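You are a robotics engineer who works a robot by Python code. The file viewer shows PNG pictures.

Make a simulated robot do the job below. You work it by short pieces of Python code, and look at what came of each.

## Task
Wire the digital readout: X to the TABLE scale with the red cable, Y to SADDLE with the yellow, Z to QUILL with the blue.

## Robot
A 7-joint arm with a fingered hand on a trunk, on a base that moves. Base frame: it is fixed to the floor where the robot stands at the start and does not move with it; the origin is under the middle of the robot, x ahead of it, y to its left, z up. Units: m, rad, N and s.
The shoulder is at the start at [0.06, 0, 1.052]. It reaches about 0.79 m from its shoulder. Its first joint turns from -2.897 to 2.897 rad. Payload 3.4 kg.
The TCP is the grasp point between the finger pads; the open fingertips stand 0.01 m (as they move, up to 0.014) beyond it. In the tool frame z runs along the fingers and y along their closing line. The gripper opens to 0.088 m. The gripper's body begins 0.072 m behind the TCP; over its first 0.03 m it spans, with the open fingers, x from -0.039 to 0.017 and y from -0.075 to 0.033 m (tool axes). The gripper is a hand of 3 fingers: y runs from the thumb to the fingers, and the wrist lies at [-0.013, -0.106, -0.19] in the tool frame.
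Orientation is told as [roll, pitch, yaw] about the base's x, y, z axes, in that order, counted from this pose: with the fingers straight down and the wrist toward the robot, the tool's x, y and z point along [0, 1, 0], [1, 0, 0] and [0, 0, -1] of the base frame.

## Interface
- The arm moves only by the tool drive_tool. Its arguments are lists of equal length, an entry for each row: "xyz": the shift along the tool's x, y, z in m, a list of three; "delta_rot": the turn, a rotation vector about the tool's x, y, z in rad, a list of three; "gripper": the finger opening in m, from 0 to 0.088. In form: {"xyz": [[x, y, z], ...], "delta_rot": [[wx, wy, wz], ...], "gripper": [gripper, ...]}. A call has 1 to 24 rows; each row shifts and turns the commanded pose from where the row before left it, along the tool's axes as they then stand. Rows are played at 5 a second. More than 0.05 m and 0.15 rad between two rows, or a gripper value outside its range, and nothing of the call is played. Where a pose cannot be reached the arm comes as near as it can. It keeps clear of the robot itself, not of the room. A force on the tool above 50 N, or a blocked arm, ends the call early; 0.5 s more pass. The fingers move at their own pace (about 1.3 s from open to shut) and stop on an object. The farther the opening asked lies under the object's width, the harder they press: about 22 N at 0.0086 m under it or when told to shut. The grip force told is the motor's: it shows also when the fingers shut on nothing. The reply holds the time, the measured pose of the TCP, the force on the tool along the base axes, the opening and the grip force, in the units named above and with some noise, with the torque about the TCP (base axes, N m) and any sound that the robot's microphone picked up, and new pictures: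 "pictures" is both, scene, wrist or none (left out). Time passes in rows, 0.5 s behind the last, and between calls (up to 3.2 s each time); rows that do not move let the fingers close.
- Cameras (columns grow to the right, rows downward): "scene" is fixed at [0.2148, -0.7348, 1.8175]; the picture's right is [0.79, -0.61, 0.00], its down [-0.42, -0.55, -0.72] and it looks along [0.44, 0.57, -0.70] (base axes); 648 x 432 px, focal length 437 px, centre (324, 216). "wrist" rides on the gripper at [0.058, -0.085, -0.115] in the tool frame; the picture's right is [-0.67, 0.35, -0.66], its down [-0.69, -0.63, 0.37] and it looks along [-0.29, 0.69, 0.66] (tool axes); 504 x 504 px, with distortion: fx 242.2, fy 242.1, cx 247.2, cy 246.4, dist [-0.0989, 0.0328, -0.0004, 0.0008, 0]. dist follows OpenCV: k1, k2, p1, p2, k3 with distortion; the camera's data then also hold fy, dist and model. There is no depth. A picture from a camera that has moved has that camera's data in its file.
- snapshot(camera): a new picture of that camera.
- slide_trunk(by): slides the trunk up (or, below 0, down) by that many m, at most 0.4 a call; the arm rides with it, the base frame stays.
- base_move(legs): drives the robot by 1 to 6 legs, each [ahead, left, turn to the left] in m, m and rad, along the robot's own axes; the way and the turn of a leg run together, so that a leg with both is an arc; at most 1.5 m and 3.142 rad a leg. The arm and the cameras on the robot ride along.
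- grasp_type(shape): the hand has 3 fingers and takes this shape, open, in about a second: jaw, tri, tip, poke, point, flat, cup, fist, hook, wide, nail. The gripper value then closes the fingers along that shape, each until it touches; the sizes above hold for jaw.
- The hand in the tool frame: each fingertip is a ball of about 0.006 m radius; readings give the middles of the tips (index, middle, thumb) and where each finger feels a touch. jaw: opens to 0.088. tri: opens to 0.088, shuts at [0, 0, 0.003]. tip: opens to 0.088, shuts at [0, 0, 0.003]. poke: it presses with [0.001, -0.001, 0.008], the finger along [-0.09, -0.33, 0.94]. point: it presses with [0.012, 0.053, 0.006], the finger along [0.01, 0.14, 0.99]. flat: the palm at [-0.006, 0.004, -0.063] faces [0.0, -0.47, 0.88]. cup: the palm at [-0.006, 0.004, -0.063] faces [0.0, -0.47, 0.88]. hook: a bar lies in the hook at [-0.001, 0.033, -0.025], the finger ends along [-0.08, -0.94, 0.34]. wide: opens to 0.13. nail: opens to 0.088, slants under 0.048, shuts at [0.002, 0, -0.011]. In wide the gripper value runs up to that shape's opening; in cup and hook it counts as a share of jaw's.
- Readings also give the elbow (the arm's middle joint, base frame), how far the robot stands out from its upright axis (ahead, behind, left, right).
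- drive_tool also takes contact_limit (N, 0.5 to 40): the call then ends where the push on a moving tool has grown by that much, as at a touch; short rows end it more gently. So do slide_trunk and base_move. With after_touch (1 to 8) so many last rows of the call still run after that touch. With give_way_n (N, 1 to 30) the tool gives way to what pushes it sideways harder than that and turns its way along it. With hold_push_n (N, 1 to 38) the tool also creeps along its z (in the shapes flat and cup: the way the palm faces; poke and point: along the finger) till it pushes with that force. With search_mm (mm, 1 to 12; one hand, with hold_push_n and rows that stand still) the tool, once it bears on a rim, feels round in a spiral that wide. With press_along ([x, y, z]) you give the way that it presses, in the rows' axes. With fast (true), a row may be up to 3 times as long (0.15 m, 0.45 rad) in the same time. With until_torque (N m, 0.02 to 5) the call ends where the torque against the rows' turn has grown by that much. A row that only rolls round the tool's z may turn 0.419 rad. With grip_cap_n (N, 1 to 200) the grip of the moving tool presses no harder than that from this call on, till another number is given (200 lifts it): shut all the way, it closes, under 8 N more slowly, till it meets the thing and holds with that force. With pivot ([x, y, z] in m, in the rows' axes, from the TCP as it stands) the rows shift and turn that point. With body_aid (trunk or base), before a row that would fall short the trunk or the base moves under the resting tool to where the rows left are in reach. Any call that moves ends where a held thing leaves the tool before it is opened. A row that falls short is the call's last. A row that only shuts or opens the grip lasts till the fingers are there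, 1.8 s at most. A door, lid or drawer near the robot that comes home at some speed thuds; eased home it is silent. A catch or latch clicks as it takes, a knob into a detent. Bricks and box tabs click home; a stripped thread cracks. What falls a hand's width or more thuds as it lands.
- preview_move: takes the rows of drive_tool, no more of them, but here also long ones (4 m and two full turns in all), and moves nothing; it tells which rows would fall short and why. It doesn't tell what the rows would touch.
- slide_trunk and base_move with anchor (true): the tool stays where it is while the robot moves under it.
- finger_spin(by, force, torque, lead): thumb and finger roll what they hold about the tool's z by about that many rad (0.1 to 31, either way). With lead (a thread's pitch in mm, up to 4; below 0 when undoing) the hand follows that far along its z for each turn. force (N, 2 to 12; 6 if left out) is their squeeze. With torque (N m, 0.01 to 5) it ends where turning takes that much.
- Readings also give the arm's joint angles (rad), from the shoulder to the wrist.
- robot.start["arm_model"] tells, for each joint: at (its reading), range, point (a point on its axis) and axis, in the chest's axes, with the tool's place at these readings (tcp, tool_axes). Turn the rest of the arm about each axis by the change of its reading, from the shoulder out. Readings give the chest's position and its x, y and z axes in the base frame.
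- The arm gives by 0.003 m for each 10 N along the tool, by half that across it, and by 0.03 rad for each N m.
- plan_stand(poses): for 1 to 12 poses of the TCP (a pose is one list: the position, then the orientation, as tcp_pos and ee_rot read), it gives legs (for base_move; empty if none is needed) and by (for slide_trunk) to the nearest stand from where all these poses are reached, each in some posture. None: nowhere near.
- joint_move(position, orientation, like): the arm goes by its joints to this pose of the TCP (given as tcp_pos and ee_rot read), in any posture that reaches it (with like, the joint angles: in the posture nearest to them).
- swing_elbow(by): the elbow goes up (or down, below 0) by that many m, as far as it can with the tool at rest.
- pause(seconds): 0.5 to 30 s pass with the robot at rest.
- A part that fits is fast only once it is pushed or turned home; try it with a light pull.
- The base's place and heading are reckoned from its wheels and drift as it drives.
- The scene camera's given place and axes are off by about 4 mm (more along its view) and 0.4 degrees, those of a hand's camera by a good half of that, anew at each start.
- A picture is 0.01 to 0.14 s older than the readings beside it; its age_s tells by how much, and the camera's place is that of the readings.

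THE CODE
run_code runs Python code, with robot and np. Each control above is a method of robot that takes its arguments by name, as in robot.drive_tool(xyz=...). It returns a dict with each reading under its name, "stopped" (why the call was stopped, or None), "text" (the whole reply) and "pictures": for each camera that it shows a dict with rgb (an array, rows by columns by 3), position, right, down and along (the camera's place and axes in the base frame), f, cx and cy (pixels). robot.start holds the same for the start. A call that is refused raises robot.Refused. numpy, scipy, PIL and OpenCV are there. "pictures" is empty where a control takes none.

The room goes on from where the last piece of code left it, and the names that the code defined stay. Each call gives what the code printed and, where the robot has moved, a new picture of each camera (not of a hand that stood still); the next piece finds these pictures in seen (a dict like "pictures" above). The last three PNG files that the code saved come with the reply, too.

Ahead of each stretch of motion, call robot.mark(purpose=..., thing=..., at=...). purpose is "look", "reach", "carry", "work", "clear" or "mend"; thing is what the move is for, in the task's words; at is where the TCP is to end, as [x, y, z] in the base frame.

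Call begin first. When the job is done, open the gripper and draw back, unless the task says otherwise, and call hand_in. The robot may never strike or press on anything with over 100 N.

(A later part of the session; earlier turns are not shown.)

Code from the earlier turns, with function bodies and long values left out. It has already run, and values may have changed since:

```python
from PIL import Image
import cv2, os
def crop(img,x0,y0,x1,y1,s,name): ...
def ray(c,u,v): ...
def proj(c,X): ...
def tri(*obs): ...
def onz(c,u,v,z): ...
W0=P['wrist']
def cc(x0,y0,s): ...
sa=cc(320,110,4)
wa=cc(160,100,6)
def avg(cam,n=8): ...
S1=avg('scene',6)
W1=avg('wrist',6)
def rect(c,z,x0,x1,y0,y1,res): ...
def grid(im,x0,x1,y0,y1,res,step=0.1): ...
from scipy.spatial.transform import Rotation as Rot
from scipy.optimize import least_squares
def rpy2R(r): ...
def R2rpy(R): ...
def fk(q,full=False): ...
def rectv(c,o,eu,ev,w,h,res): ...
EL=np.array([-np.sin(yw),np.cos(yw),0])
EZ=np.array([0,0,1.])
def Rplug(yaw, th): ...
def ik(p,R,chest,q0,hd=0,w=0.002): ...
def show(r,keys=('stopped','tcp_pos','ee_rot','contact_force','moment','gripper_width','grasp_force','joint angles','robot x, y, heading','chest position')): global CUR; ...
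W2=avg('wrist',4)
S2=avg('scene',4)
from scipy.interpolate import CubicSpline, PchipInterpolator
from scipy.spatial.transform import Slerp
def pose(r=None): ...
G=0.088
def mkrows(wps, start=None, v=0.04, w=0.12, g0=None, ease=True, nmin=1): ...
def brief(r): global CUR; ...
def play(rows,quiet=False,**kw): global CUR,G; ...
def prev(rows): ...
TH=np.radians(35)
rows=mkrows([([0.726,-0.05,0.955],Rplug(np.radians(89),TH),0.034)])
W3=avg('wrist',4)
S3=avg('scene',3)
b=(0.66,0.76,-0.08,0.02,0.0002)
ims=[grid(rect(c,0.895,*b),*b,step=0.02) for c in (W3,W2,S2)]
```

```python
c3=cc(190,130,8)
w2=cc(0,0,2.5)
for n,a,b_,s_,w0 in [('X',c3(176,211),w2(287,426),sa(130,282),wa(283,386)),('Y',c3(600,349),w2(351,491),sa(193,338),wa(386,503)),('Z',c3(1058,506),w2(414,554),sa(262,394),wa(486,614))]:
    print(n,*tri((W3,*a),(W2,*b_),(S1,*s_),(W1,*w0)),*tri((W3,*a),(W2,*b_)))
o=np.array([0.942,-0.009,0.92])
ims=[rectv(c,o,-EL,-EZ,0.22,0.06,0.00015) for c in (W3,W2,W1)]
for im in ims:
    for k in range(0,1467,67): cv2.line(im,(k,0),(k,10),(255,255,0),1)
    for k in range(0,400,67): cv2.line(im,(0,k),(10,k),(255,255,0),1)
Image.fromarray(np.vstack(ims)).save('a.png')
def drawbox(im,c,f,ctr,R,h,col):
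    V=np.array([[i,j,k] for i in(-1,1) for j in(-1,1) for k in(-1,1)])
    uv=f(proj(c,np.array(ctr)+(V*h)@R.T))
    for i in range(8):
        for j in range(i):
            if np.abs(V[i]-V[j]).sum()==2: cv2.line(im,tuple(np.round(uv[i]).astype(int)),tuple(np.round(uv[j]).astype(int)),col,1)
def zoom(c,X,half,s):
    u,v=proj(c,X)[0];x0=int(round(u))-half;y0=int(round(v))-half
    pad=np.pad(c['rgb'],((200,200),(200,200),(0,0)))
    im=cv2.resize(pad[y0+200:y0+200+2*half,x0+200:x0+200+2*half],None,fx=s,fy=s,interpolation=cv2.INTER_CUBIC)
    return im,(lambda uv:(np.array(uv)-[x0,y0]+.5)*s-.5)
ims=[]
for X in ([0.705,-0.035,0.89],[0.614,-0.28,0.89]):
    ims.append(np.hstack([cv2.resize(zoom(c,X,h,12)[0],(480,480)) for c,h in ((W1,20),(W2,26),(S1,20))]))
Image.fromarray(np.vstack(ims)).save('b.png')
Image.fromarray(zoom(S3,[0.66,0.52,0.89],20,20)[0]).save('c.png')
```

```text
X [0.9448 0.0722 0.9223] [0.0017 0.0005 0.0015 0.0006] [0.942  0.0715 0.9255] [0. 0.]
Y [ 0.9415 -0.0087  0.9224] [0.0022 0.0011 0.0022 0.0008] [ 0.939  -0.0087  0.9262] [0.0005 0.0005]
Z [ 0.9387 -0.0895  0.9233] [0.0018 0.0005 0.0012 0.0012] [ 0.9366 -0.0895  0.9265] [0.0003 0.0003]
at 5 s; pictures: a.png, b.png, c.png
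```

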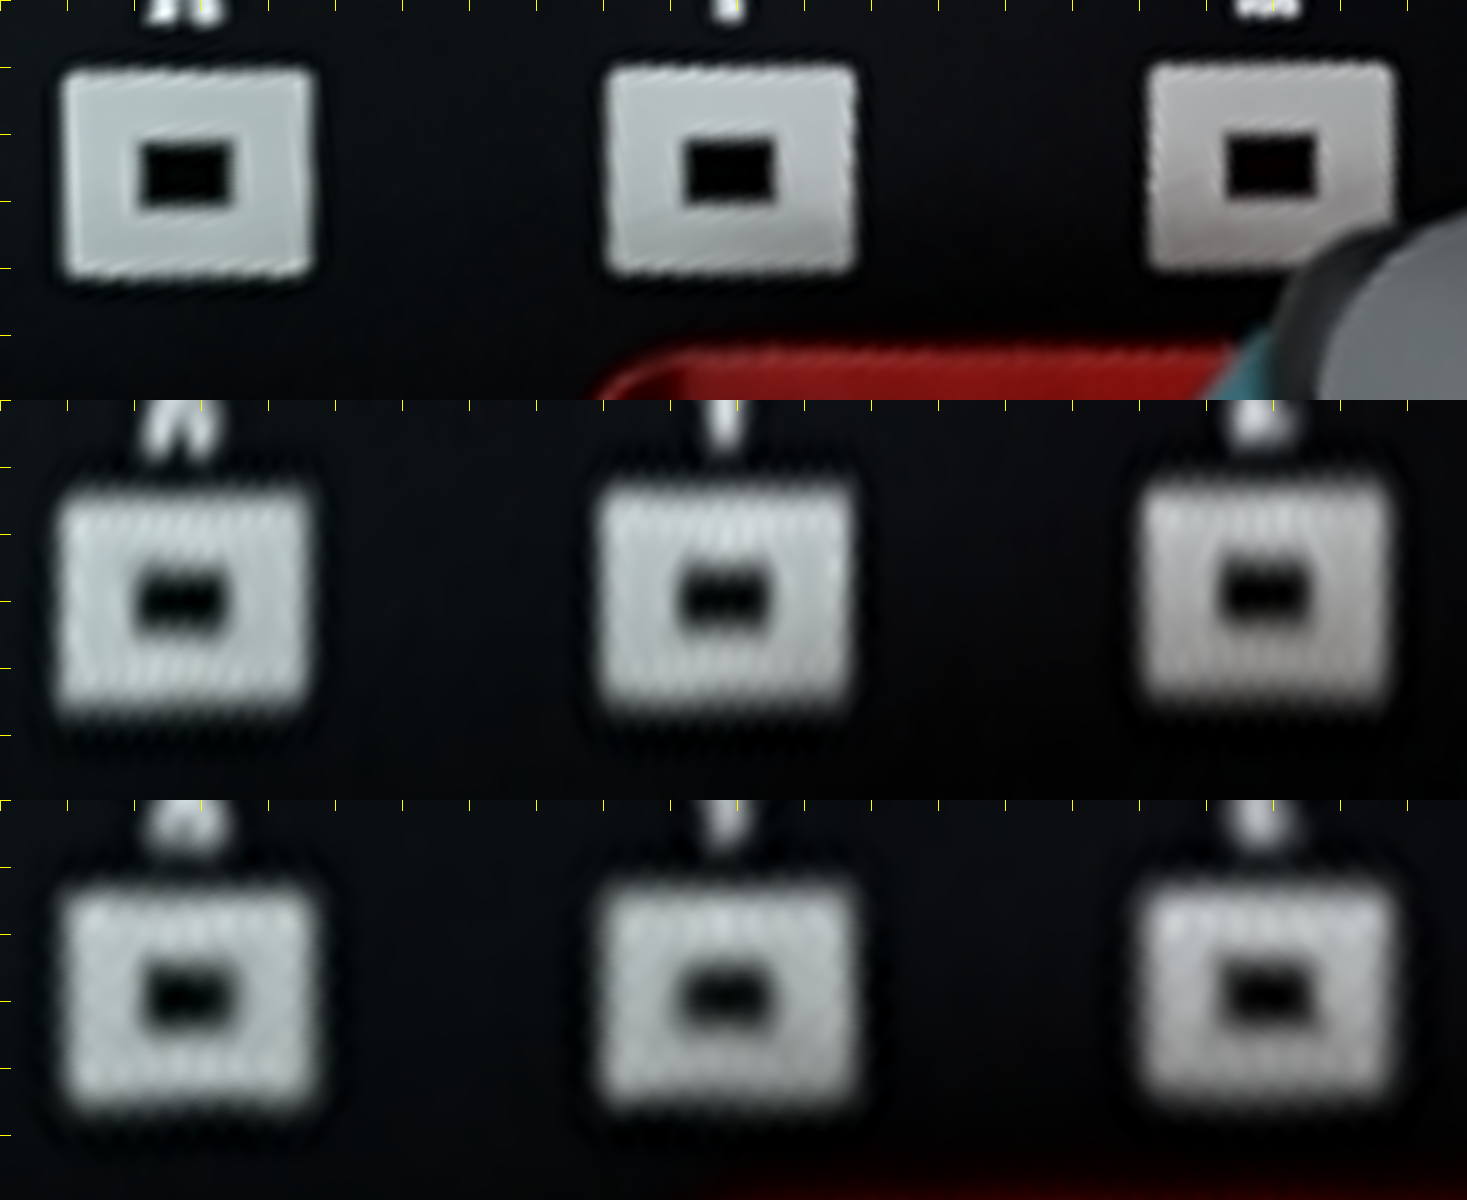

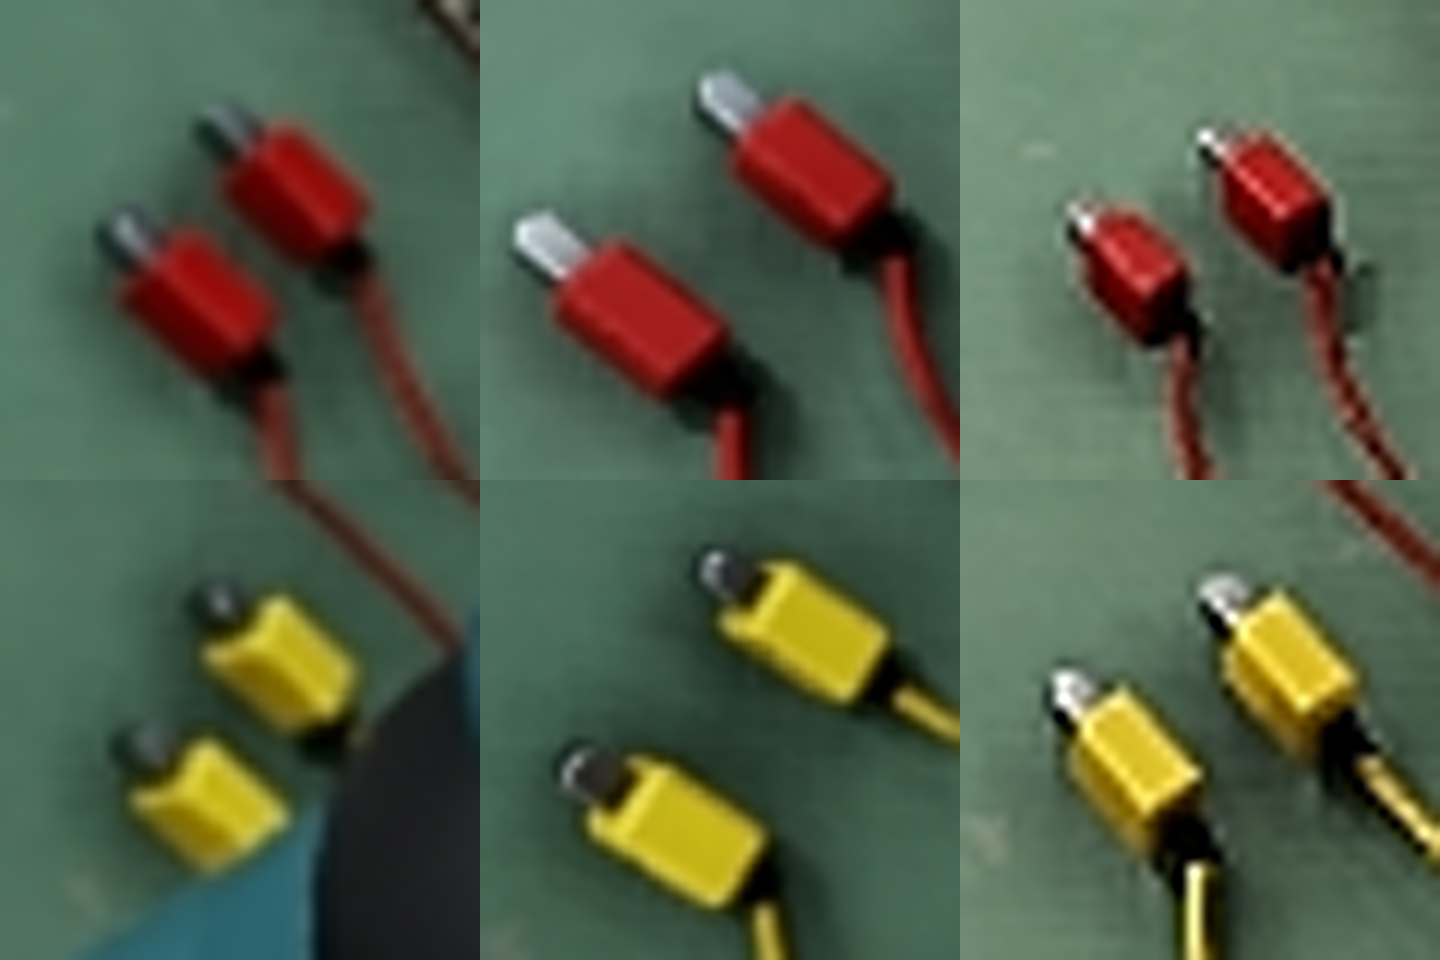

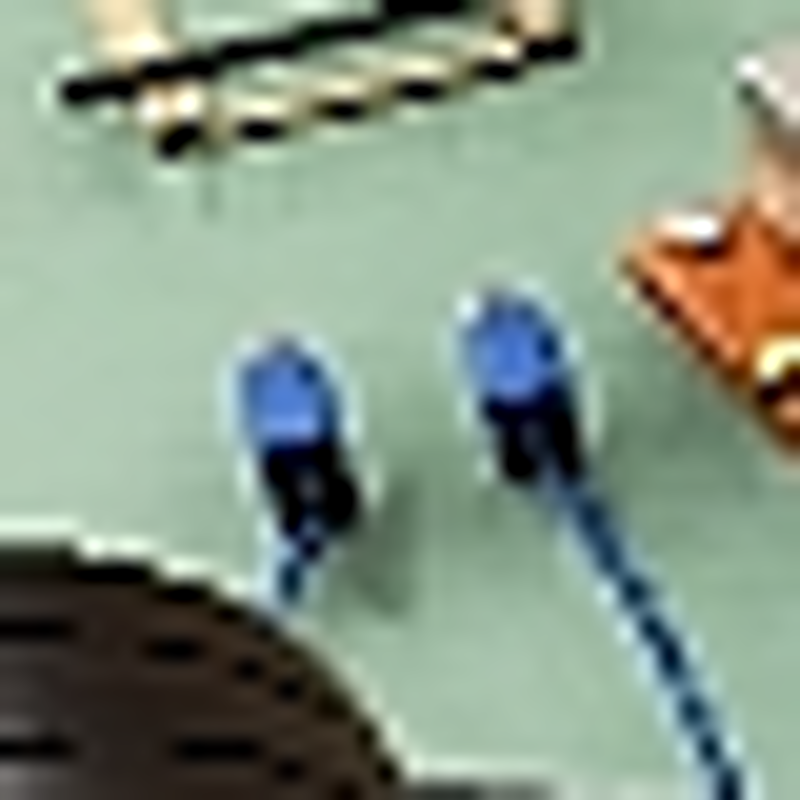

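```python
from scipy.spatial import ConvexHull
from scipy.ndimage import gaussian_filter, map_coordinates
_sp=np.array([[i,j,k] for i in(-1,0,1) for j in(-1,0,1) for k in(-1,0,1) if (i,j,k)!=(0,0,0)],float);_sp/=np.linalg.norm(_sp,axis=1)[:,None]
_V=np.array([[i,j,k] for i in(-1,1) for j in(-1,1) for k in(-1,1)],float)
def rbox(h,r): return ((_V*(np.array(h)-r))[:,None]+r*_sp[None]).reshape(-1,3)
def sdf_hull(uv,px):
    eq=ConvexHull(uv).equations
    return (px@eq[:,:2].T+eq[:,2]).max(1)
def redness(c):
    a=c['rgb'].astype(float);return (a[...,0]-a[...,1])/(a[...,0]+a[...,1]+15)
def contour_pts(F,lev,uv,half,s=8):
    x0=int(uv[0])-half;y0=int(uv[1])-half
    Z=cv2.resize(F[y0:y0+2*half,x0:x0+2*half].astype(np.float32),None,fx=s,fy=s,interpolation=cv2.INTER_LINEAR)
    cs,_=cv2.findContours((Z>lev).astype(np.uint8),cv2.RETR_EXTERNAL,cv2.CHAIN_APPROX_NONE)
    cs=[k for k in cs if cv2.pointPolygonTest(k,(float((uv[0]-x0+.5)*s),float((uv[1]-y0+.5)*s)),False)>0]
    return (cs[0][::4,0]+.5)/s-.5+[x0,y0]
X0=np.array([0.685,-0.036,0.89]);views=[W1,W2,W3,S1];C=[]
for c,h in zip(views,(12,16,32,12)):
    C.append(contour_pts(redness(c),0.15,proj(c,X0)[0],h))
def res(x):
    R=Rot.from_euler('z',x[3]).as_matrix();pts=rbox(x[:3]/2,0.002)@R.T+X0
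    return np.concatenate([sdf_hull(proj(c,pts)+x[4+2*i:6+2*i],C[i]) for i,c in enumerate(views)])
s=least_squares(res,np.r_[0.027,0.017,0.017,1.57,np.zeros(8)],loss='cauchy',f_scale=0.3,x_scale=np.r_[[.001]*3,.05,np.ones(8)])
print(s.x,np.median(abs(s.fun)))
ims=[]
for i,c in enumerate(views):
    h=(14,18,36,14)[i];im,f=zoom(c,X0,h,504//(2*h));R=Rot.from_euler('z',s.x[3]).as_matrix()
    ff=lambda uv:f(uv+s.x[4+2*i:6+2*i])
    drawbox(im,c,ff,X0,R,s.x[:3]/2,(255,255,0));drawbox(im,c,ff,X0+R[:,0]*(s.x[0]/2+0.006),R,np.array([.006,.004,.006]),(0,255,255));ims.append(im)
Image.fromarray(np.vstack([np.hstack(ims[:2]),np.hstack(ims[2:])])).save('a.png')
```

```text
[ 0.0282  0.0145  0.0244  1.5615 -0.108  -0.0831  0.5341  0.2152  3.1608  0.2838  0.3899  0.0201] 0.1698388771849011
at 5 s; pictures: a.png
```

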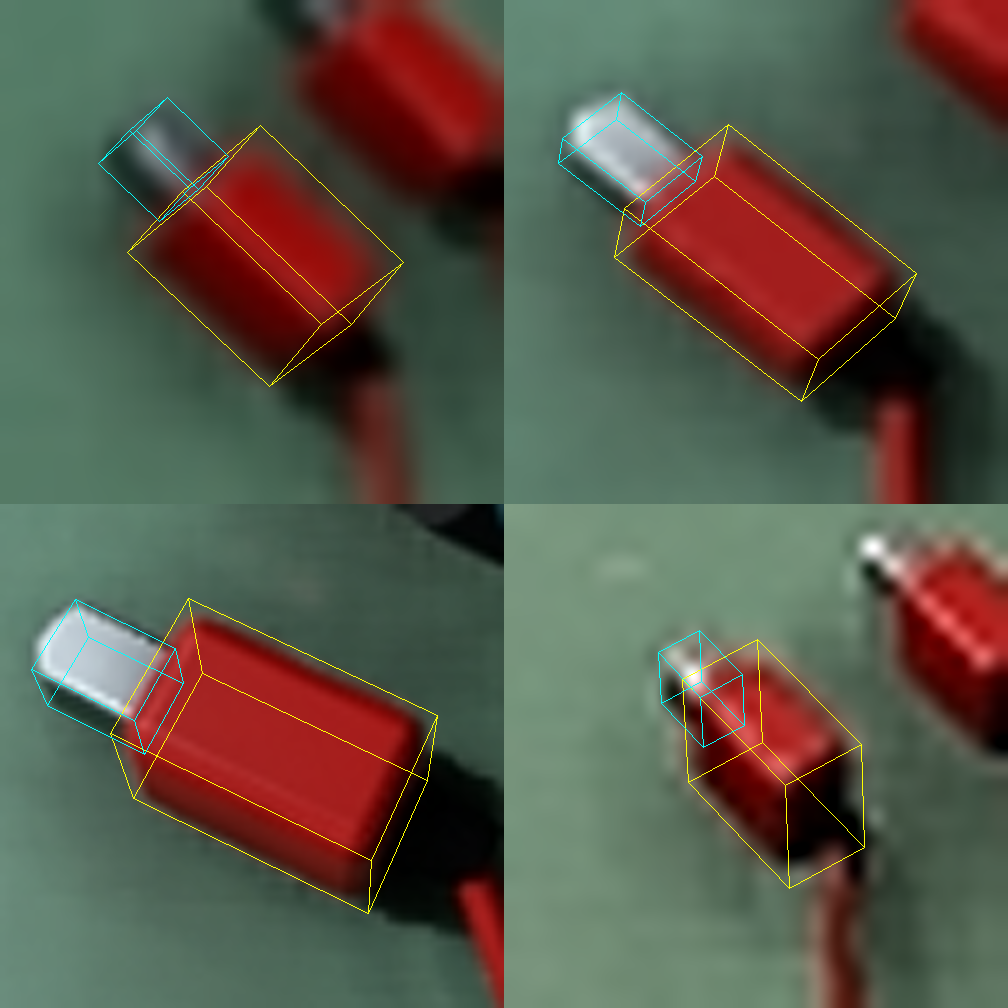

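```python
def refine(c,Xs,uvs):
    # small camera correction so that known points meet their pixels
    def mk(x):
        R=Rot.from_rotvec(x[3:]).as_matrix();d=dict(c);d['position']=np.array(c['position'])+x[:3]
        for k in('right','down','along'): d[k]=R@np.array(c[k])
        return d
    s=least_squares(lambda x:np.r_[(proj(mk(x),Xs)-uvs).ravel()/0.3,x[:3]/0.003,x[3:]/0.006],np.zeros(6));return mk(s.x),s.x
ims=[]
for c in (W3,W2,S1):
    row=[]
    for z in (0.910,0.915,0.920):
        b=(0.79,0.96,-0.15,0.03,0.0004);row.append(grid(rect(c,z,*b),*b,step=0.02))
    ims.append(np.hstack(row))
Image.fromarray(np.vstack(ims)).save('a.png')
Xf=X0+[0.0405,0,0];R=Rot.from_euler('z',s.x[3]).as_matrix()
ims=[]
for Xc in (X0,Xf):
    im,f=zoom(W3,Xc+[0,0.016,0],20,16);im=(255*(im/255.)**0.6).astype(np.uint8);raw=im.copy();ff=lambda uv:f(uv+s.x[8:10])
    drawbox(im,W3,ff,Xc,R,s.x[:3]/2,(255,255,0));drawbox(im,W3,ff,Xc+R[:,0]*(s.x[0]/2+0.006),R,np.array([.006,.004,.006]),(0,255,255));ims.append(np.hstack([raw,im]))
Image.fromarray(np.vstack(ims)).save('b.png')
```

```text
at 5 s; pictures: a.png, b.png
```

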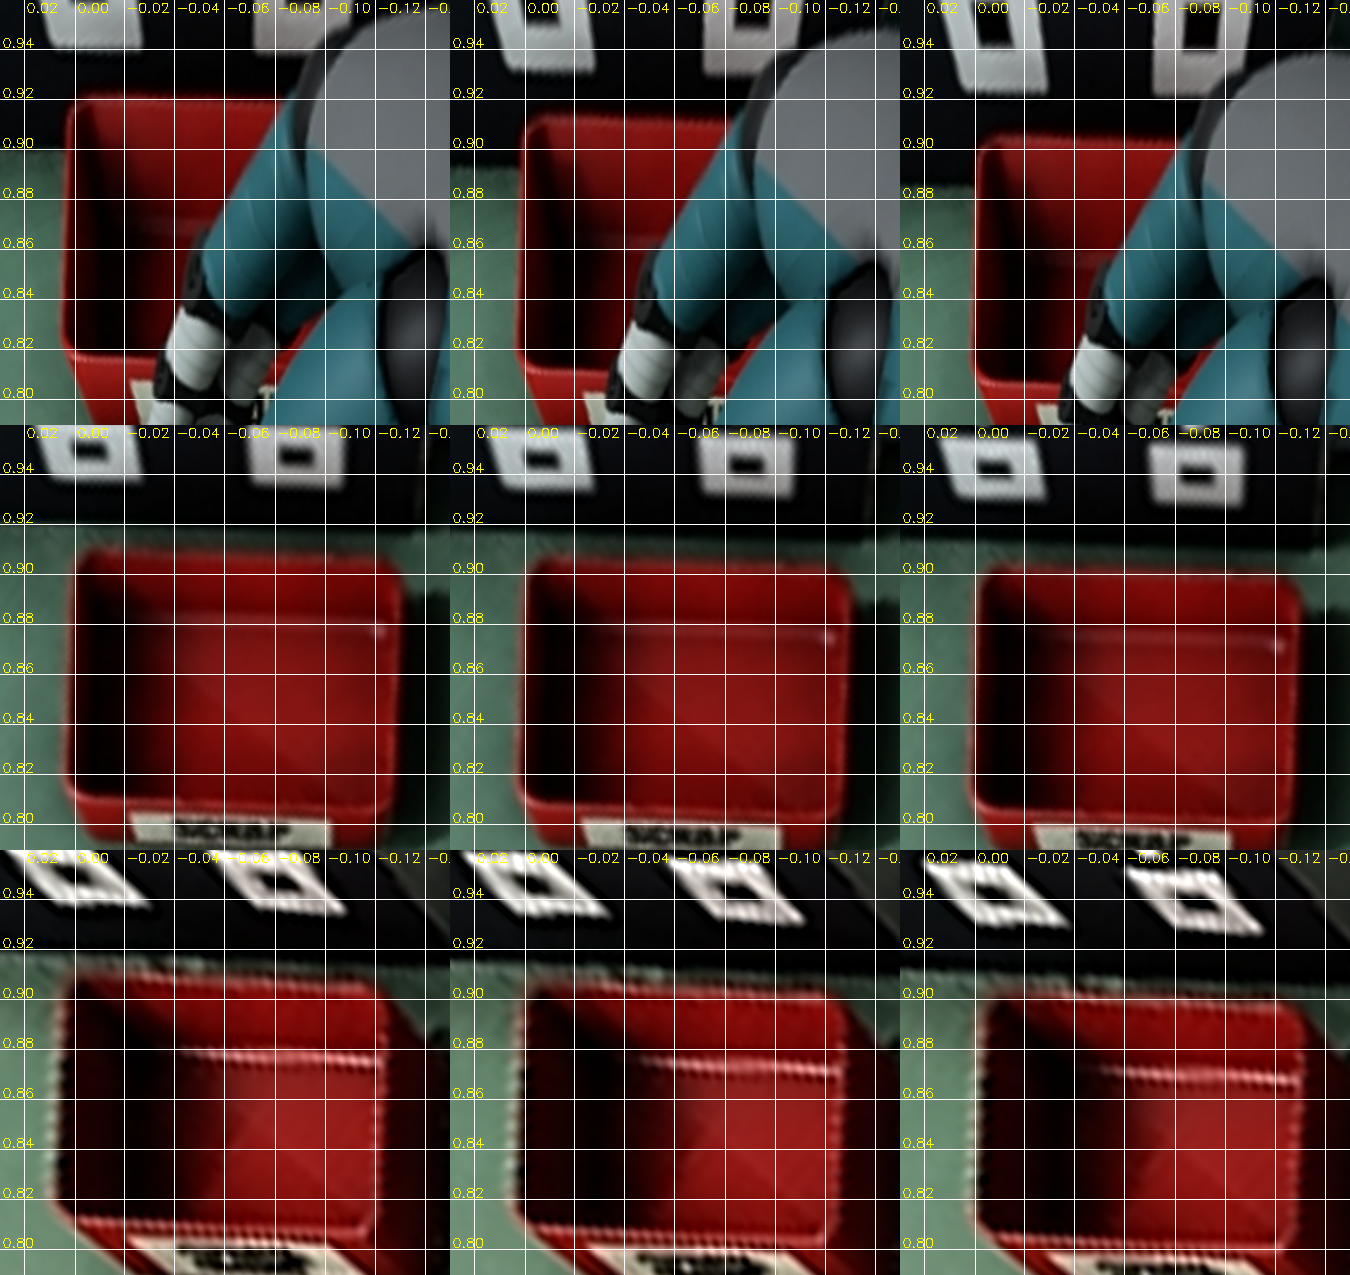

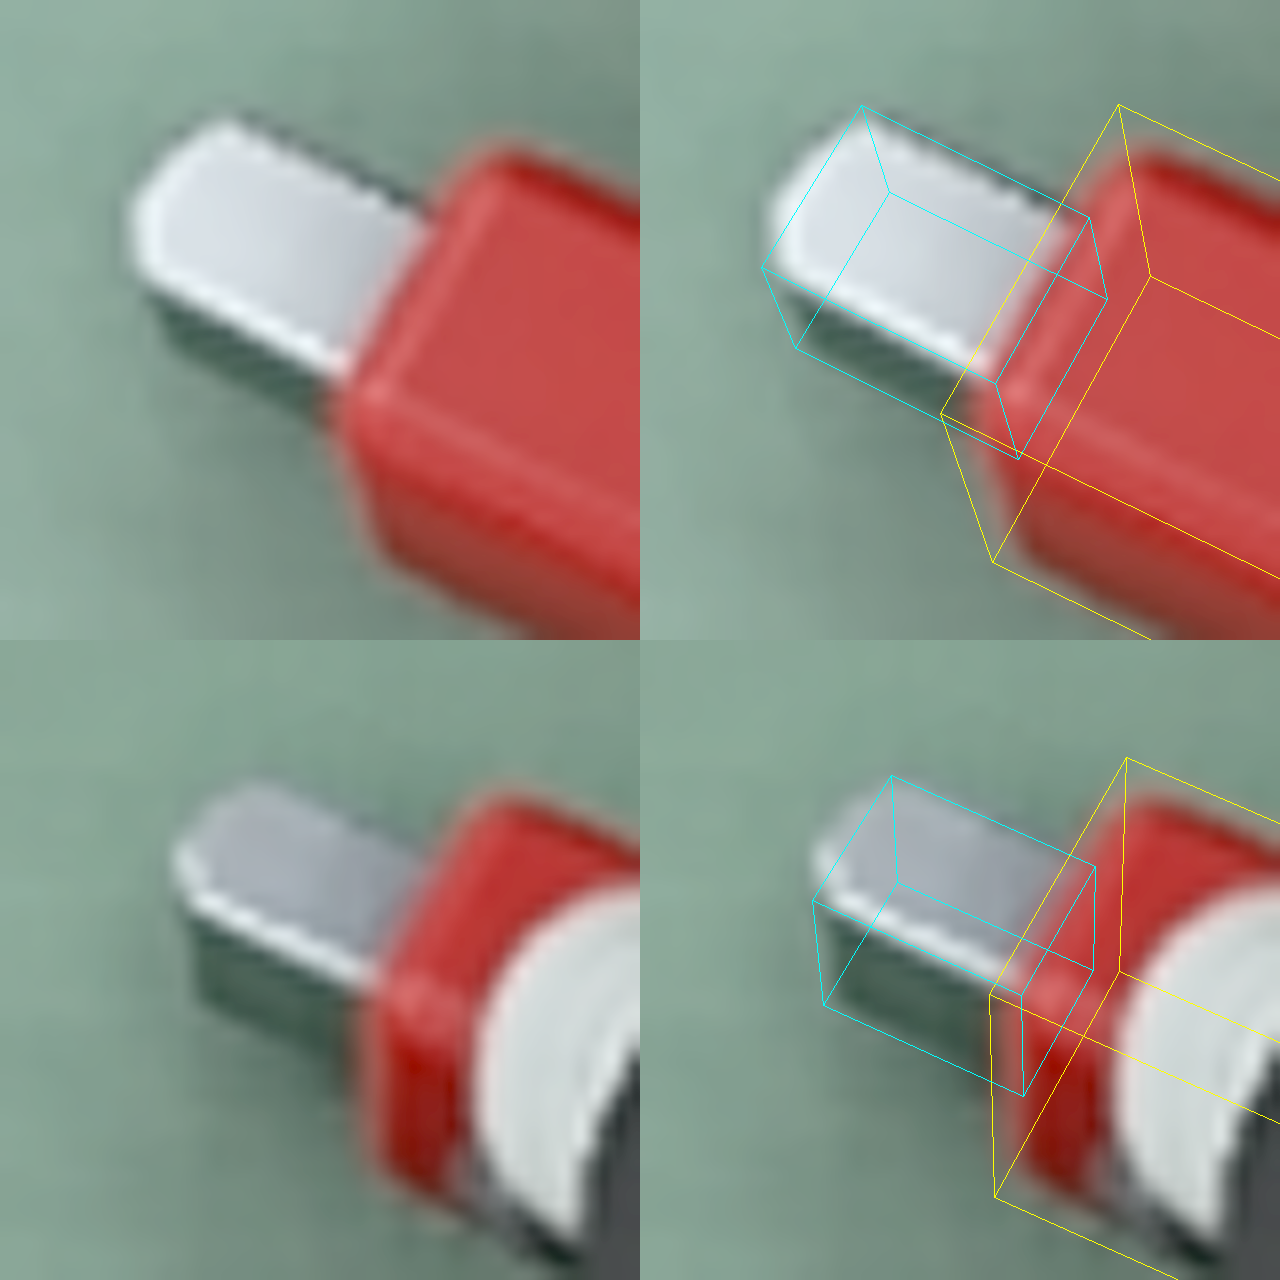

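```python
pS=np.array(robot.start['tcp_pos']);RS=rpy2R(robot.start['ee_rot'])
def toolview(c,p,R,x,res=0.0003):
    # picture laid on the tool's y-z plane at tool x
    im=rectv(c,p+R@np.array([x,-0.02,-0.06]),R[:,1],R[:,2],0.2,0.16,res)
    im=(255*(im/255.)**0.6).astype(np.uint8)
    for y in np.arange(-0.12,0.081,0.02):
        k=int((y+0.12)/res);cv2.line(im,(k,0),(k,im.shape[0]),(255,255,0),1);cv2.putText(im,'%d'%round(y*1000),(k+2,12),0,0.4,(255,255,255),1)
    for z in np.arange(-0.14,0.021,0.02):
        k=int((z+0.14)/res);cv2.line(im,(0,k),(im.shape[1],k),(255,255,0),1);cv2.putText(im,'%d'%round(z*1000),(2,k-2),0,0.4,(255,255,255),1)
    return im
p3,R3=pose()
Image.fromarray(np.vstack([np.hstack([toolview(S1,pS,RS,-0.009),toolview(W1,pS,RS,0.008)]),np.hstack([toolview(S3,p3,R3,-0.009),toolview(W3,p3,R3,0.008)])])).save('a.png')
```

```text
at 5 s; pictures: a.png
```

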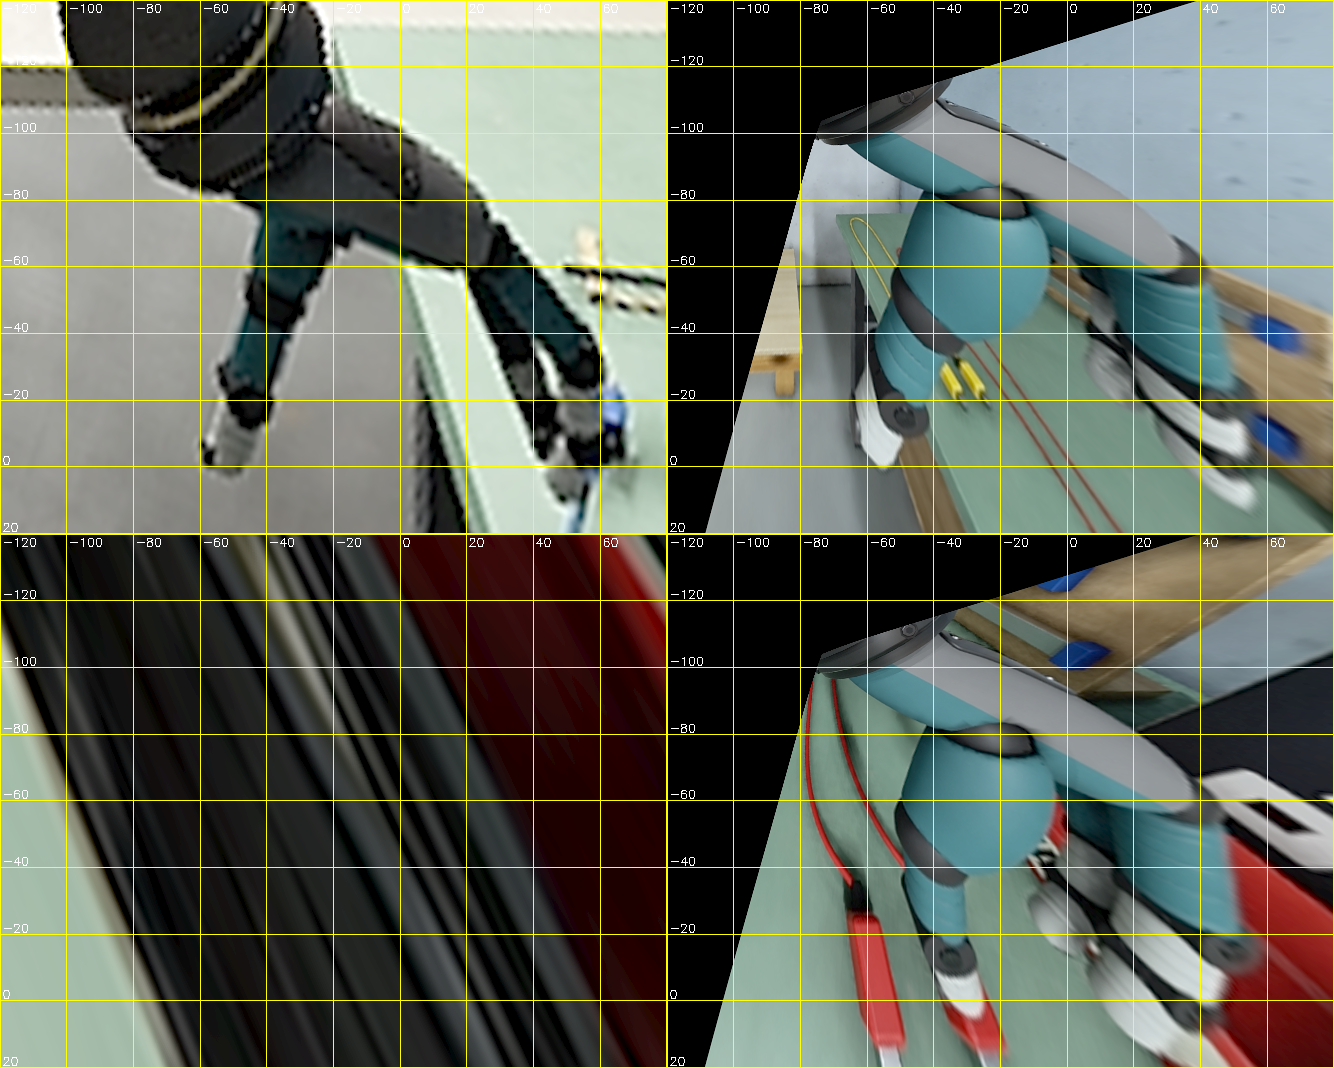

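```python
cs=[robot.snapshot(camera='wrist')['pictures']['wrist'] for i in range(8)]
print(np.array([np.r_[c['position'],c['along']] for c in cs]))
for c,(p,R) in ((W0,(pS,RS)),(W3,(p3,R3))):
    print(R.T@(c['position']-p),R.T@c['right'],R.T@c['down'],R.T@c['along'])
ims=[]
for c,p,R,tips in ((W1,pS,RS,robot.start['fingertips']),(W3,p3,R3,CUR['fingertips'])):
    row=[]
    for t in (tips[0],tips[2]):
        im,f=zoom(c,p+R@t,30,10)
        for t2 in tips:
            X=p+R@t2;uv=f(proj(c,X)[0]);rad=0.006/np.linalg.norm(X-c['position'])*242*10
            cv2.circle(im,tuple(np.round(uv).astype(int)),int(rad),(255,255,0),1)
        row.append(im)
    ims.append(np.hstack(row))
Image.fromarray(np.vstack(ims)).save('a.png')
```

```text
[[ 0.642  -0.0648  1.0838  0.695   0.133  -0.7066]
 [ 0.642  -0.0648  1.0838  0.695   0.133  -0.7066]
 [ 0.642  -0.0648  1.0838  0.695   0.133  -0.7066]
 [ 0.642  -0.0648  1.0838  0.695   0.133  -0.7066]
 [ 0.642  -0.0648  1.0838  0.695   0.133  -0.7066]
 [ 0.642  -0.0648  1.0838  0.695   0.133  -0.7066]
 [ 0.642  -0.0648  1.0838  0.695   0.133  -0.7066]
 [ 0.642  -0.0648  1.0838  0.695   0.133  -0.7066]]
[ 0.0594 -0.0848 -0.1136] [-0.6692  0.3482 -0.6564] [-0.6856 -0.63    0.3649] [-0.2865  0.6941  0.6603]
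[ 0.0605 -0.085  -0.1141] [-0.6672  0.3523 -0.6563] [-0.6887 -0.6274  0.3634] [-0.2838  0.6945  0.6612]
at 5 s; pictures: a.png
```

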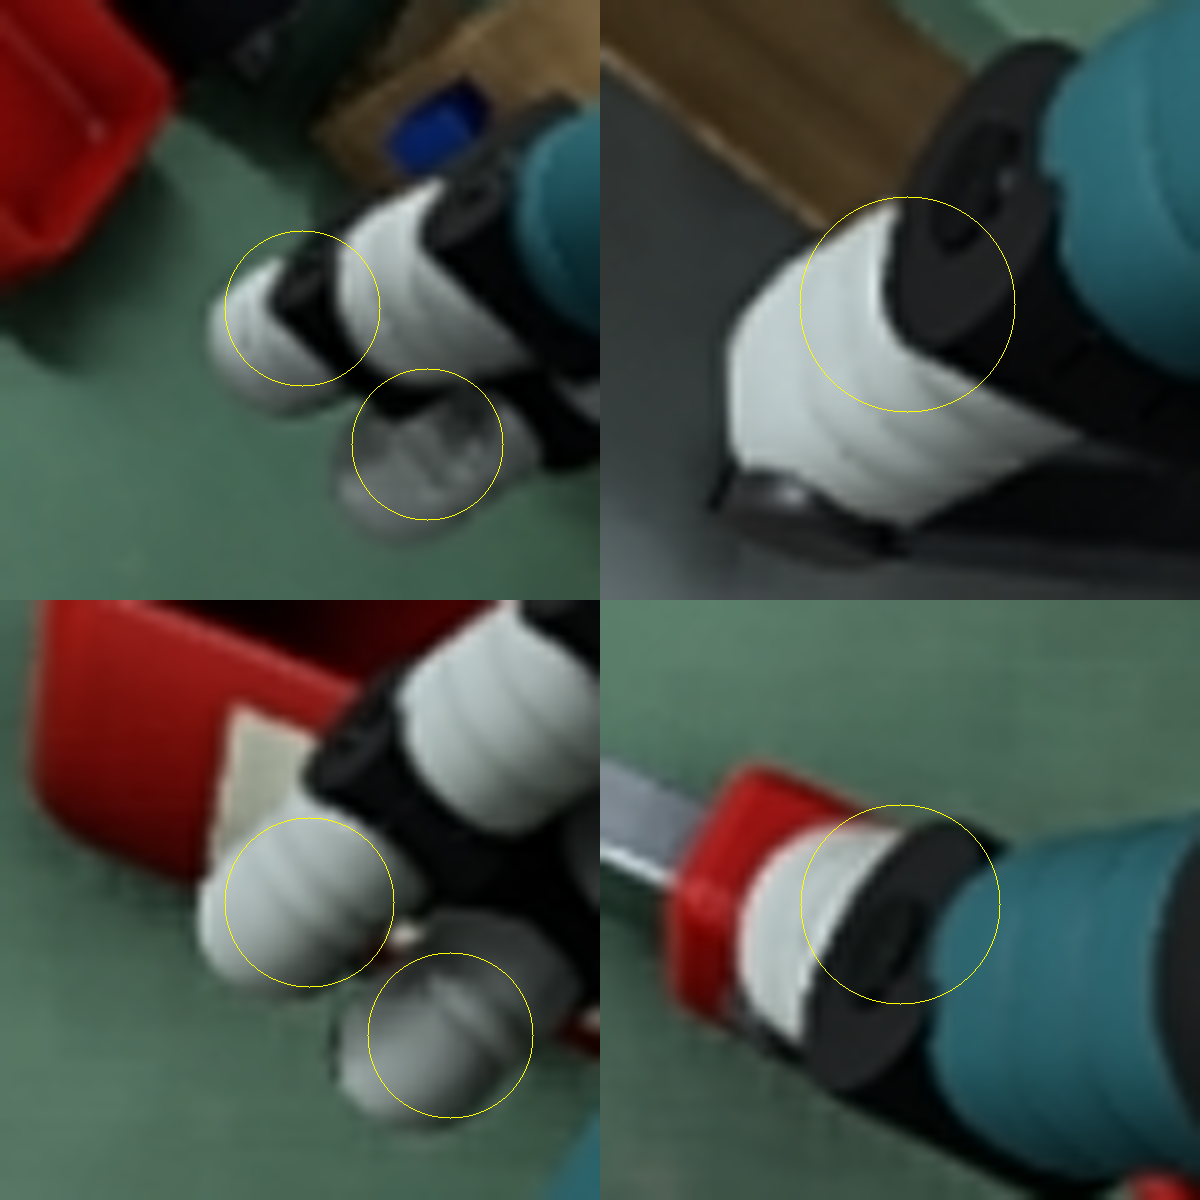

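```python
PAIRS=[]
def camR(c): 
    M=np.c_[c['right'],c['down'],c['along']];U,_,Vt=np.linalg.svd(M);return U@Vt
def addpair(r,c):
    p,R=np.array(r['tcp_pos']),rpy2R(r['ee_rot']);PAIRS.append((p,R,np.array(c['position']),camR(c)))
addpair(robot.start,W0);addpair(CUR,W3)
def mount():
    Rm=Rot.from_matrix([R.T@Rc for p,R,pc,Rc in PAIRS]).mean().as_matrix()
    tm=np.mean([(Rc@Rm.T).T@(pc-p) for p,R,pc,Rc in PAIRS],0);return tm,Rm
def toolof(c):
    tm,Rm=mount();R=camR(c)@Rm.T;return np.array(c['position'])-R@tm,R
def pose(r=None):
    return toolof(robot.snapshot(camera='wrist')['pictures']['wrist'])
VIEWS={}
def look(name,n=4):
    c=avg('wrist',n);VIEWS[name]=c;addpair(CUR,c);return c
VIEWS.update(W2=W2,W3=W3)
Rp=Rplug(np.radians(89.5),TH)
rows=mkrows([([0.7405,-0.041,0.925],Rp,0.046),([0.7405,-0.041,0.906],Rp,0.046)],v=0.016)
r=play(rows,quiet=True)
rows=mkrows([([0.7405,-0.041,0.890],Rp,0.046)],v=0.002,ease=False)
r=play(rows,contact_limit=2.0)
W4=look('W4');print(pose(),mount()[0])
Image.fromarray(W4['rgb'][180:460,120:400]).resize((1120,1120),Image.BICUBIC).save('a.png')
```

```text
STOPPED stopped in row 9: the force on the tool changed by as much as was asked; the commanded pose now lies on the row's line, as far along as the tool got
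time: 9.1
tcp_pos: [0.7413, -0.0424, 0.8952]
ee_rot: [0.612, -0.002, -0.01]
contact_force: [0.6, -0.6, 0.8]
moment: [-0.02, -0.05, -0.01]
gripper_width: 0.0459
grasp_force: 0.0
fingertips: [[0.0048, 0.0288, 0.0042], [-0.0084, 0.0292, 0.0033], [-0.0004, -0.0302, 0.003]]
touch: [-, [-0.0126, 0.0282, 0.0095], -]
joint angles: [0.082, 0.312, -0.038, 2.274, 1.81, 0.572, -1.532]
joints allow a turn about the tool's z of: [0.349, -3.665]
stopped in row 9: the force on the tool changed by as much as was asked; the commanded pose now lies on the row's line, as far along as the tool got
(array([ 0.7407, -0.042 ,  0.8939]), array([[ 0.0079,  0.9999,  0.0064],
       [ 0.8181, -0.0101,  0.575 ],
       [ 0.5751,  0.0007, -0.8181]])) [ 0.0597 -0.0851 -0.1133]
at 9 s; pictures: scene, wrist, a.png
```

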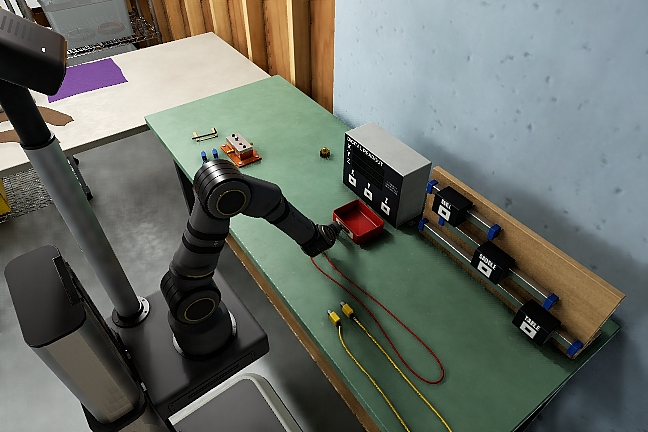

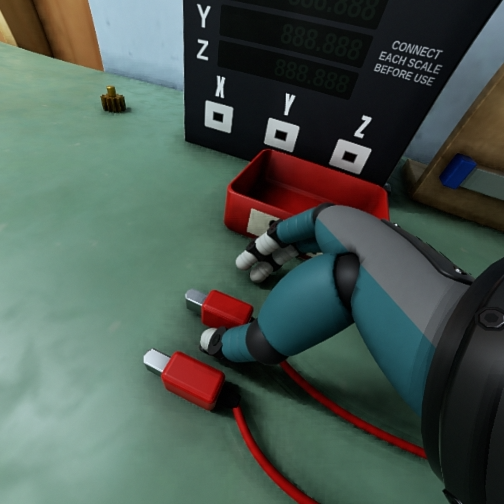

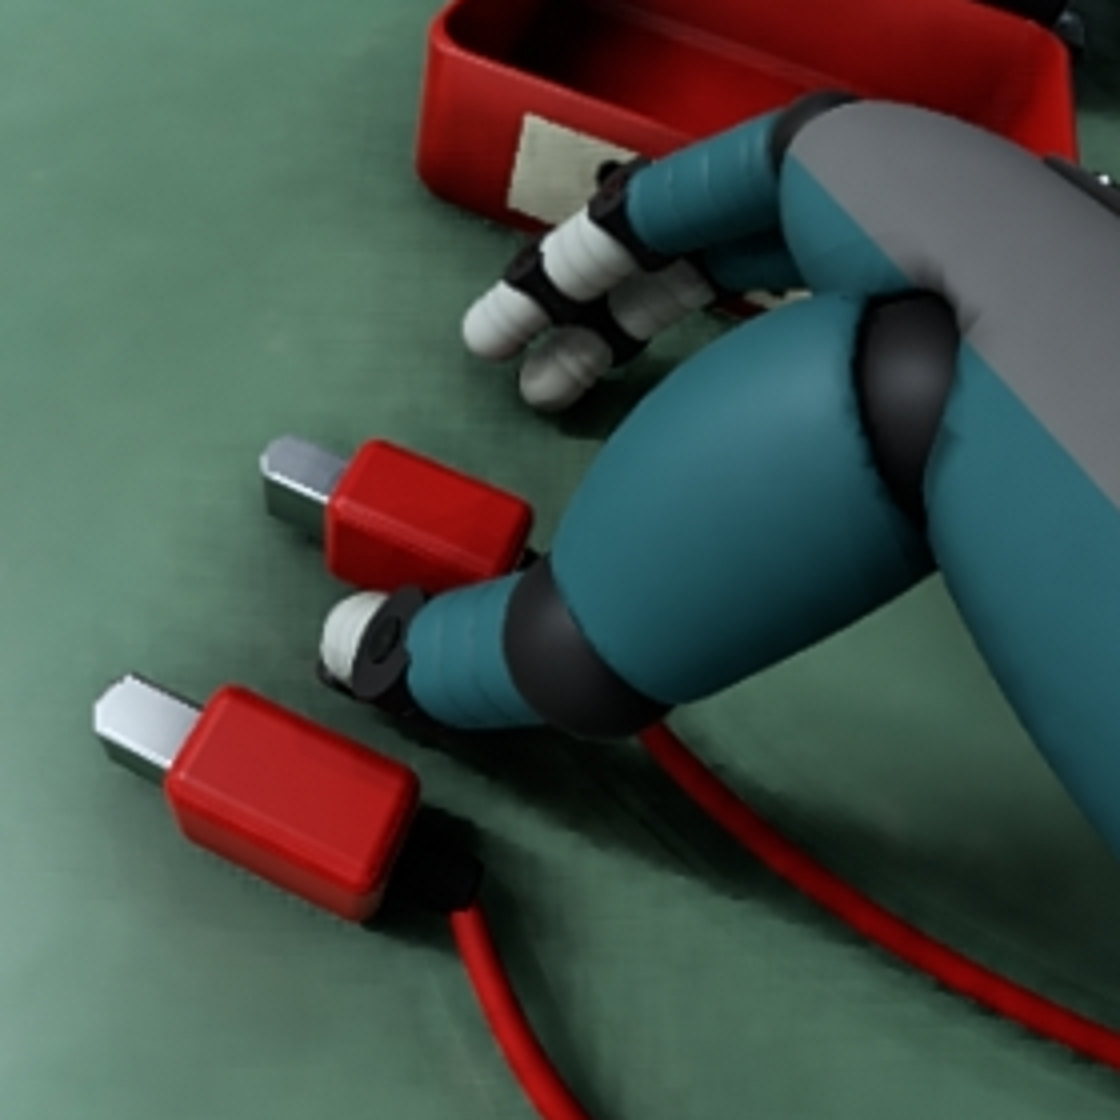

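```python
ZT=0.8795
def res2(x):
    R=Rot.from_euler('z',x[3]).as_matrix();pts=rbox(x[:3]/2,x[7])@R.T+[x[4],x[5],x[6]]
    return np.concatenate([sdf_hull(proj(c,pts),Cc) for c,Cc in ((W3,C[2]),(W4,C4))])
C4=contour_pts(redness(W4),0.15,proj(W4,[0.686,-0.038,0.89])[0],42)
s2=least_squares(res2,[0.028,0.014,0.023,1.57,0.686,-0.038,0.891,0.002],loss='cauchy',f_scale=0.3,x_scale=[.001]*3+[.05]+[.001]*4)
print(s2.x,np.median(abs(s2.fun)))
p,R=pose();print('thumb',p+R@CUR['fingertips'][2])
im,f=zoom(W4,[0.705,-0.036,0.89],80,7)
for dx in (0,0.0405):
    drawbox(im,W4,f,s2.x[4:7]+[dx,0,0],Rot.from_euler('z',s2.x[3]).as_matrix(),s2.x[:3]/2,(255,255,0))
Image.fromarray(im).save('a.png')
```

```text
[ 0.0373  0.0212  0.0186  1.5582  0.6967 -0.0312  0.8427  0.0036] 0.17825078026967844
thumb [ 0.7106 -0.0403  0.8912]
at 9 s; pictures: a.png
```

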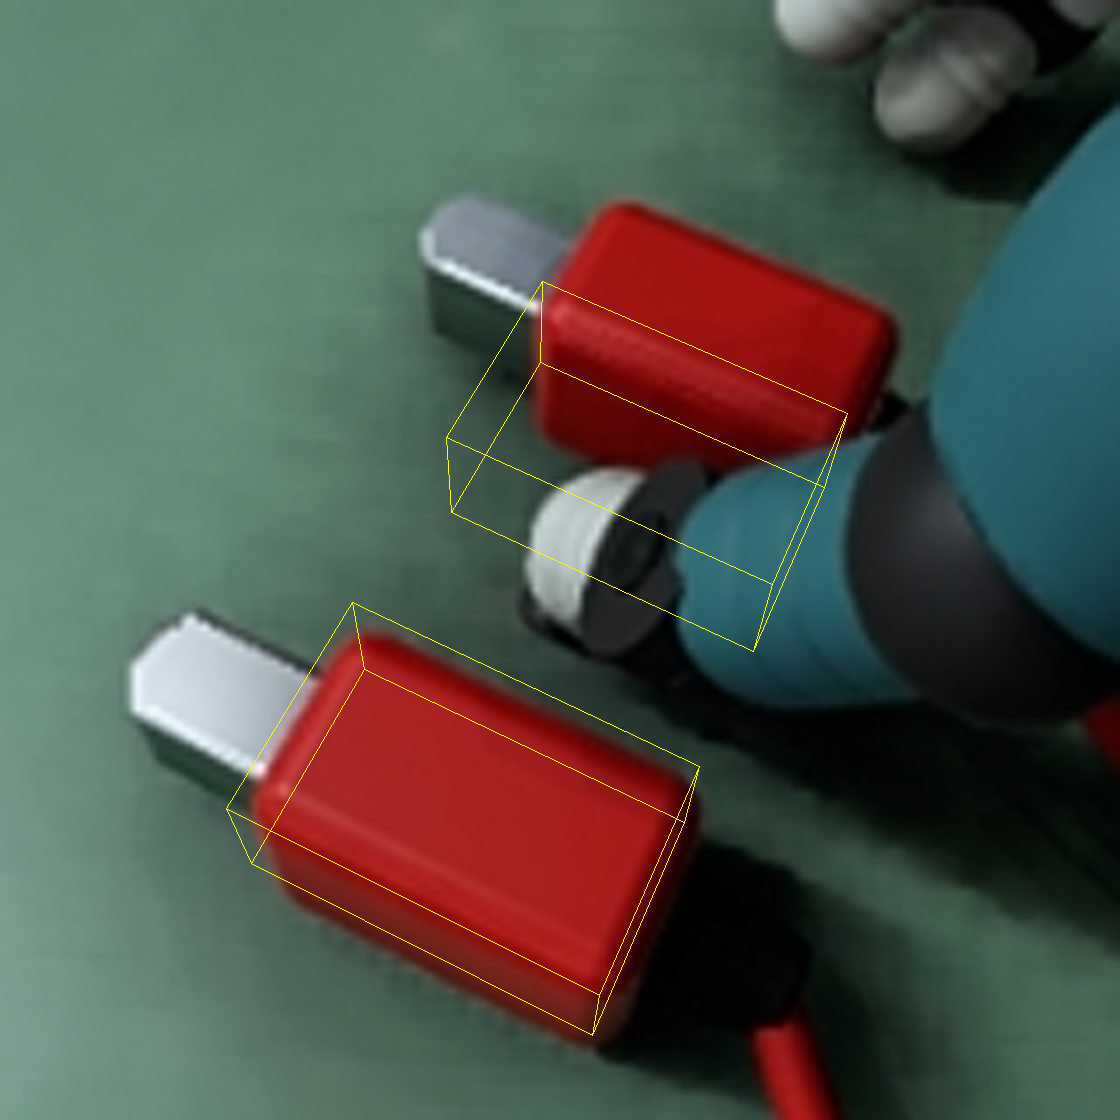

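```python
def res2(x):
    R=Rot.from_euler('z',x[3]).as_matrix();pts=rbox(x[:3]/2,x[6])@R.T+[x[4],x[5],ZT+x[2]/2]
    return np.concatenate([sdf_hull(proj(W4,pts),C4)-x[9],sdf_hull(proj(W3,pts)+x[7:9],C[2])-x[9]])
s2=least_squares(res2,[0.028,0.014,0.023,1.57,0.686,-0.038,0.002,0,0,0],loss='cauchy',f_scale=0.3,x_scale=[.001]*3+[.05]+[.001]*3+[1]*3)
print(s2.x,np.median(abs(s2.fun)))
im,f=zoom(W4,[0.705,-0.036,0.89],80,7)
for dx in (0,0.0405):
    drawbox(im,W4,f,np.array([s2.x[4]+dx,s2.x[5],ZT+s2.x[2]/2]),Rot.from_euler('z',s2.x[3]).as_matrix(),s2.x[:3]/2,(255,255,0))
Image.fromarray(im).save('a.png')
```

```text
[ 0.028   0.0147  0.0217  1.5546  0.6846 -0.0398  0.0028 -1.3977 -2.5535  0.5386] 0.09595999994123794
at 9 s; pictures: a.png
```

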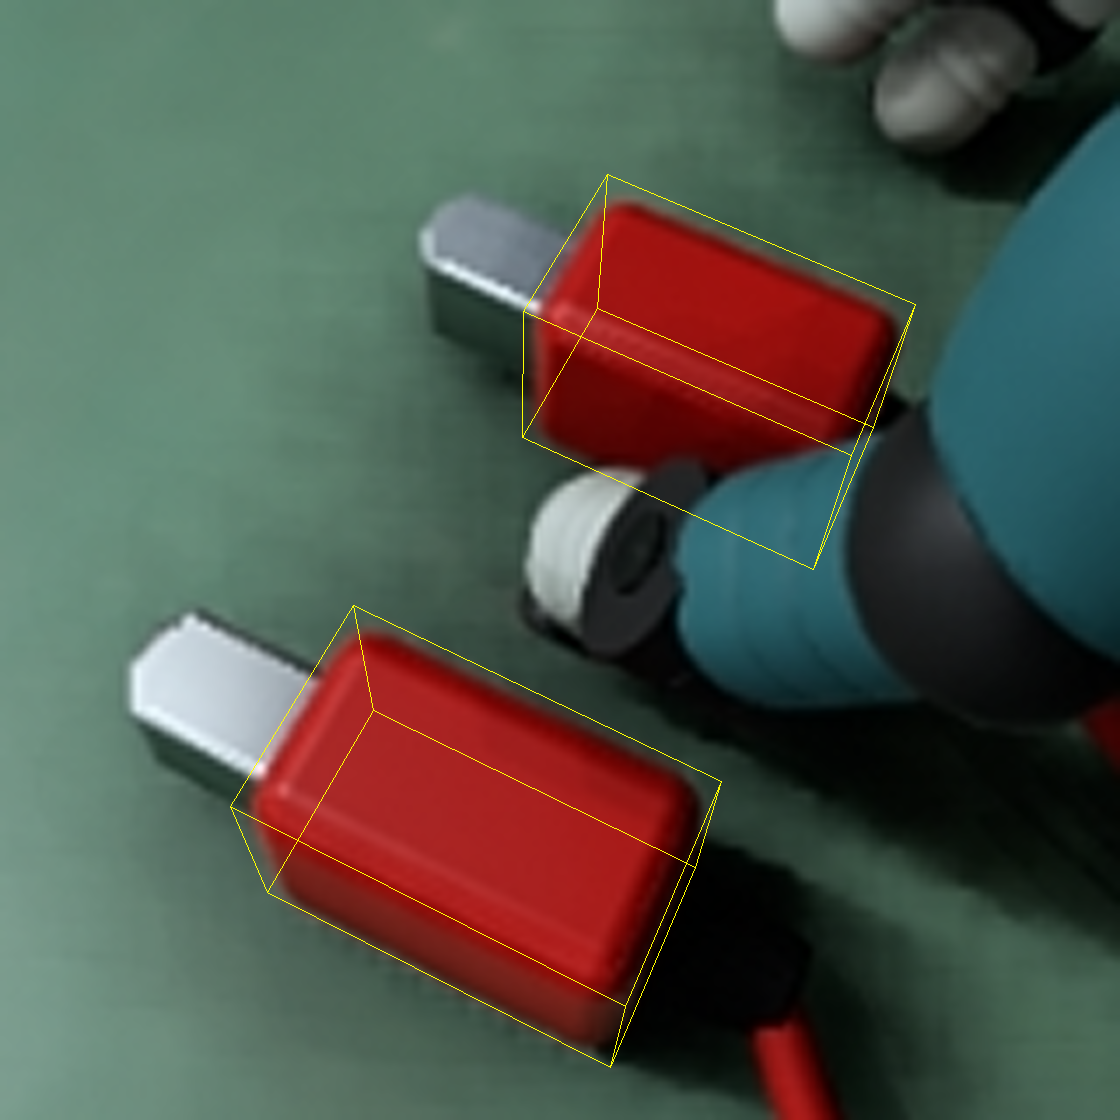

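```python
p,R=pose()
robot.mark(purpose='work',thing='red cable plug (tip it onto its flat side)',at=(p+[0.02,0,0.0155]).tolist())
rows=mkrows([(p+[0.003,0,0.003],R,0.046),(p+[0.011,0,0.011],R,0.046),(p+[0.020,0,0.0155],R,0.046)],v=0.0065,ease=False)
r=play(rows)
W5=look('W5')
Image.fromarray(W5['rgb'][180:460,120:400]).resize((1120,1120),Image.BICUBIC).save('a.png')
```

```text
time: 10.5
tcp_pos: [0.7603, -0.0412, 0.9101]
ee_rot: [0.612, -0.001, -0.008]
contact_force: [-0.9, 0.0, -0.2]
moment: [-0.02, 0.03, -0.01]
gripper_width: 0.0464
grasp_force: 0.0
fingertips: [[0.0048, 0.0288, 0.0042], [-0.0084, 0.0292, 0.0033], [-0.0004, -0.0302, 0.003]]
touch: [-, [-0.01, 0.0501, -0.019], -]
joint angles: [0.079, 0.319, -0.038, 2.189, 1.689, 0.557, -1.384]
joints allow a turn about the tool's z of: [0.175, -3.491]
at 10 s; pictures: scene, wrist, a.png
```

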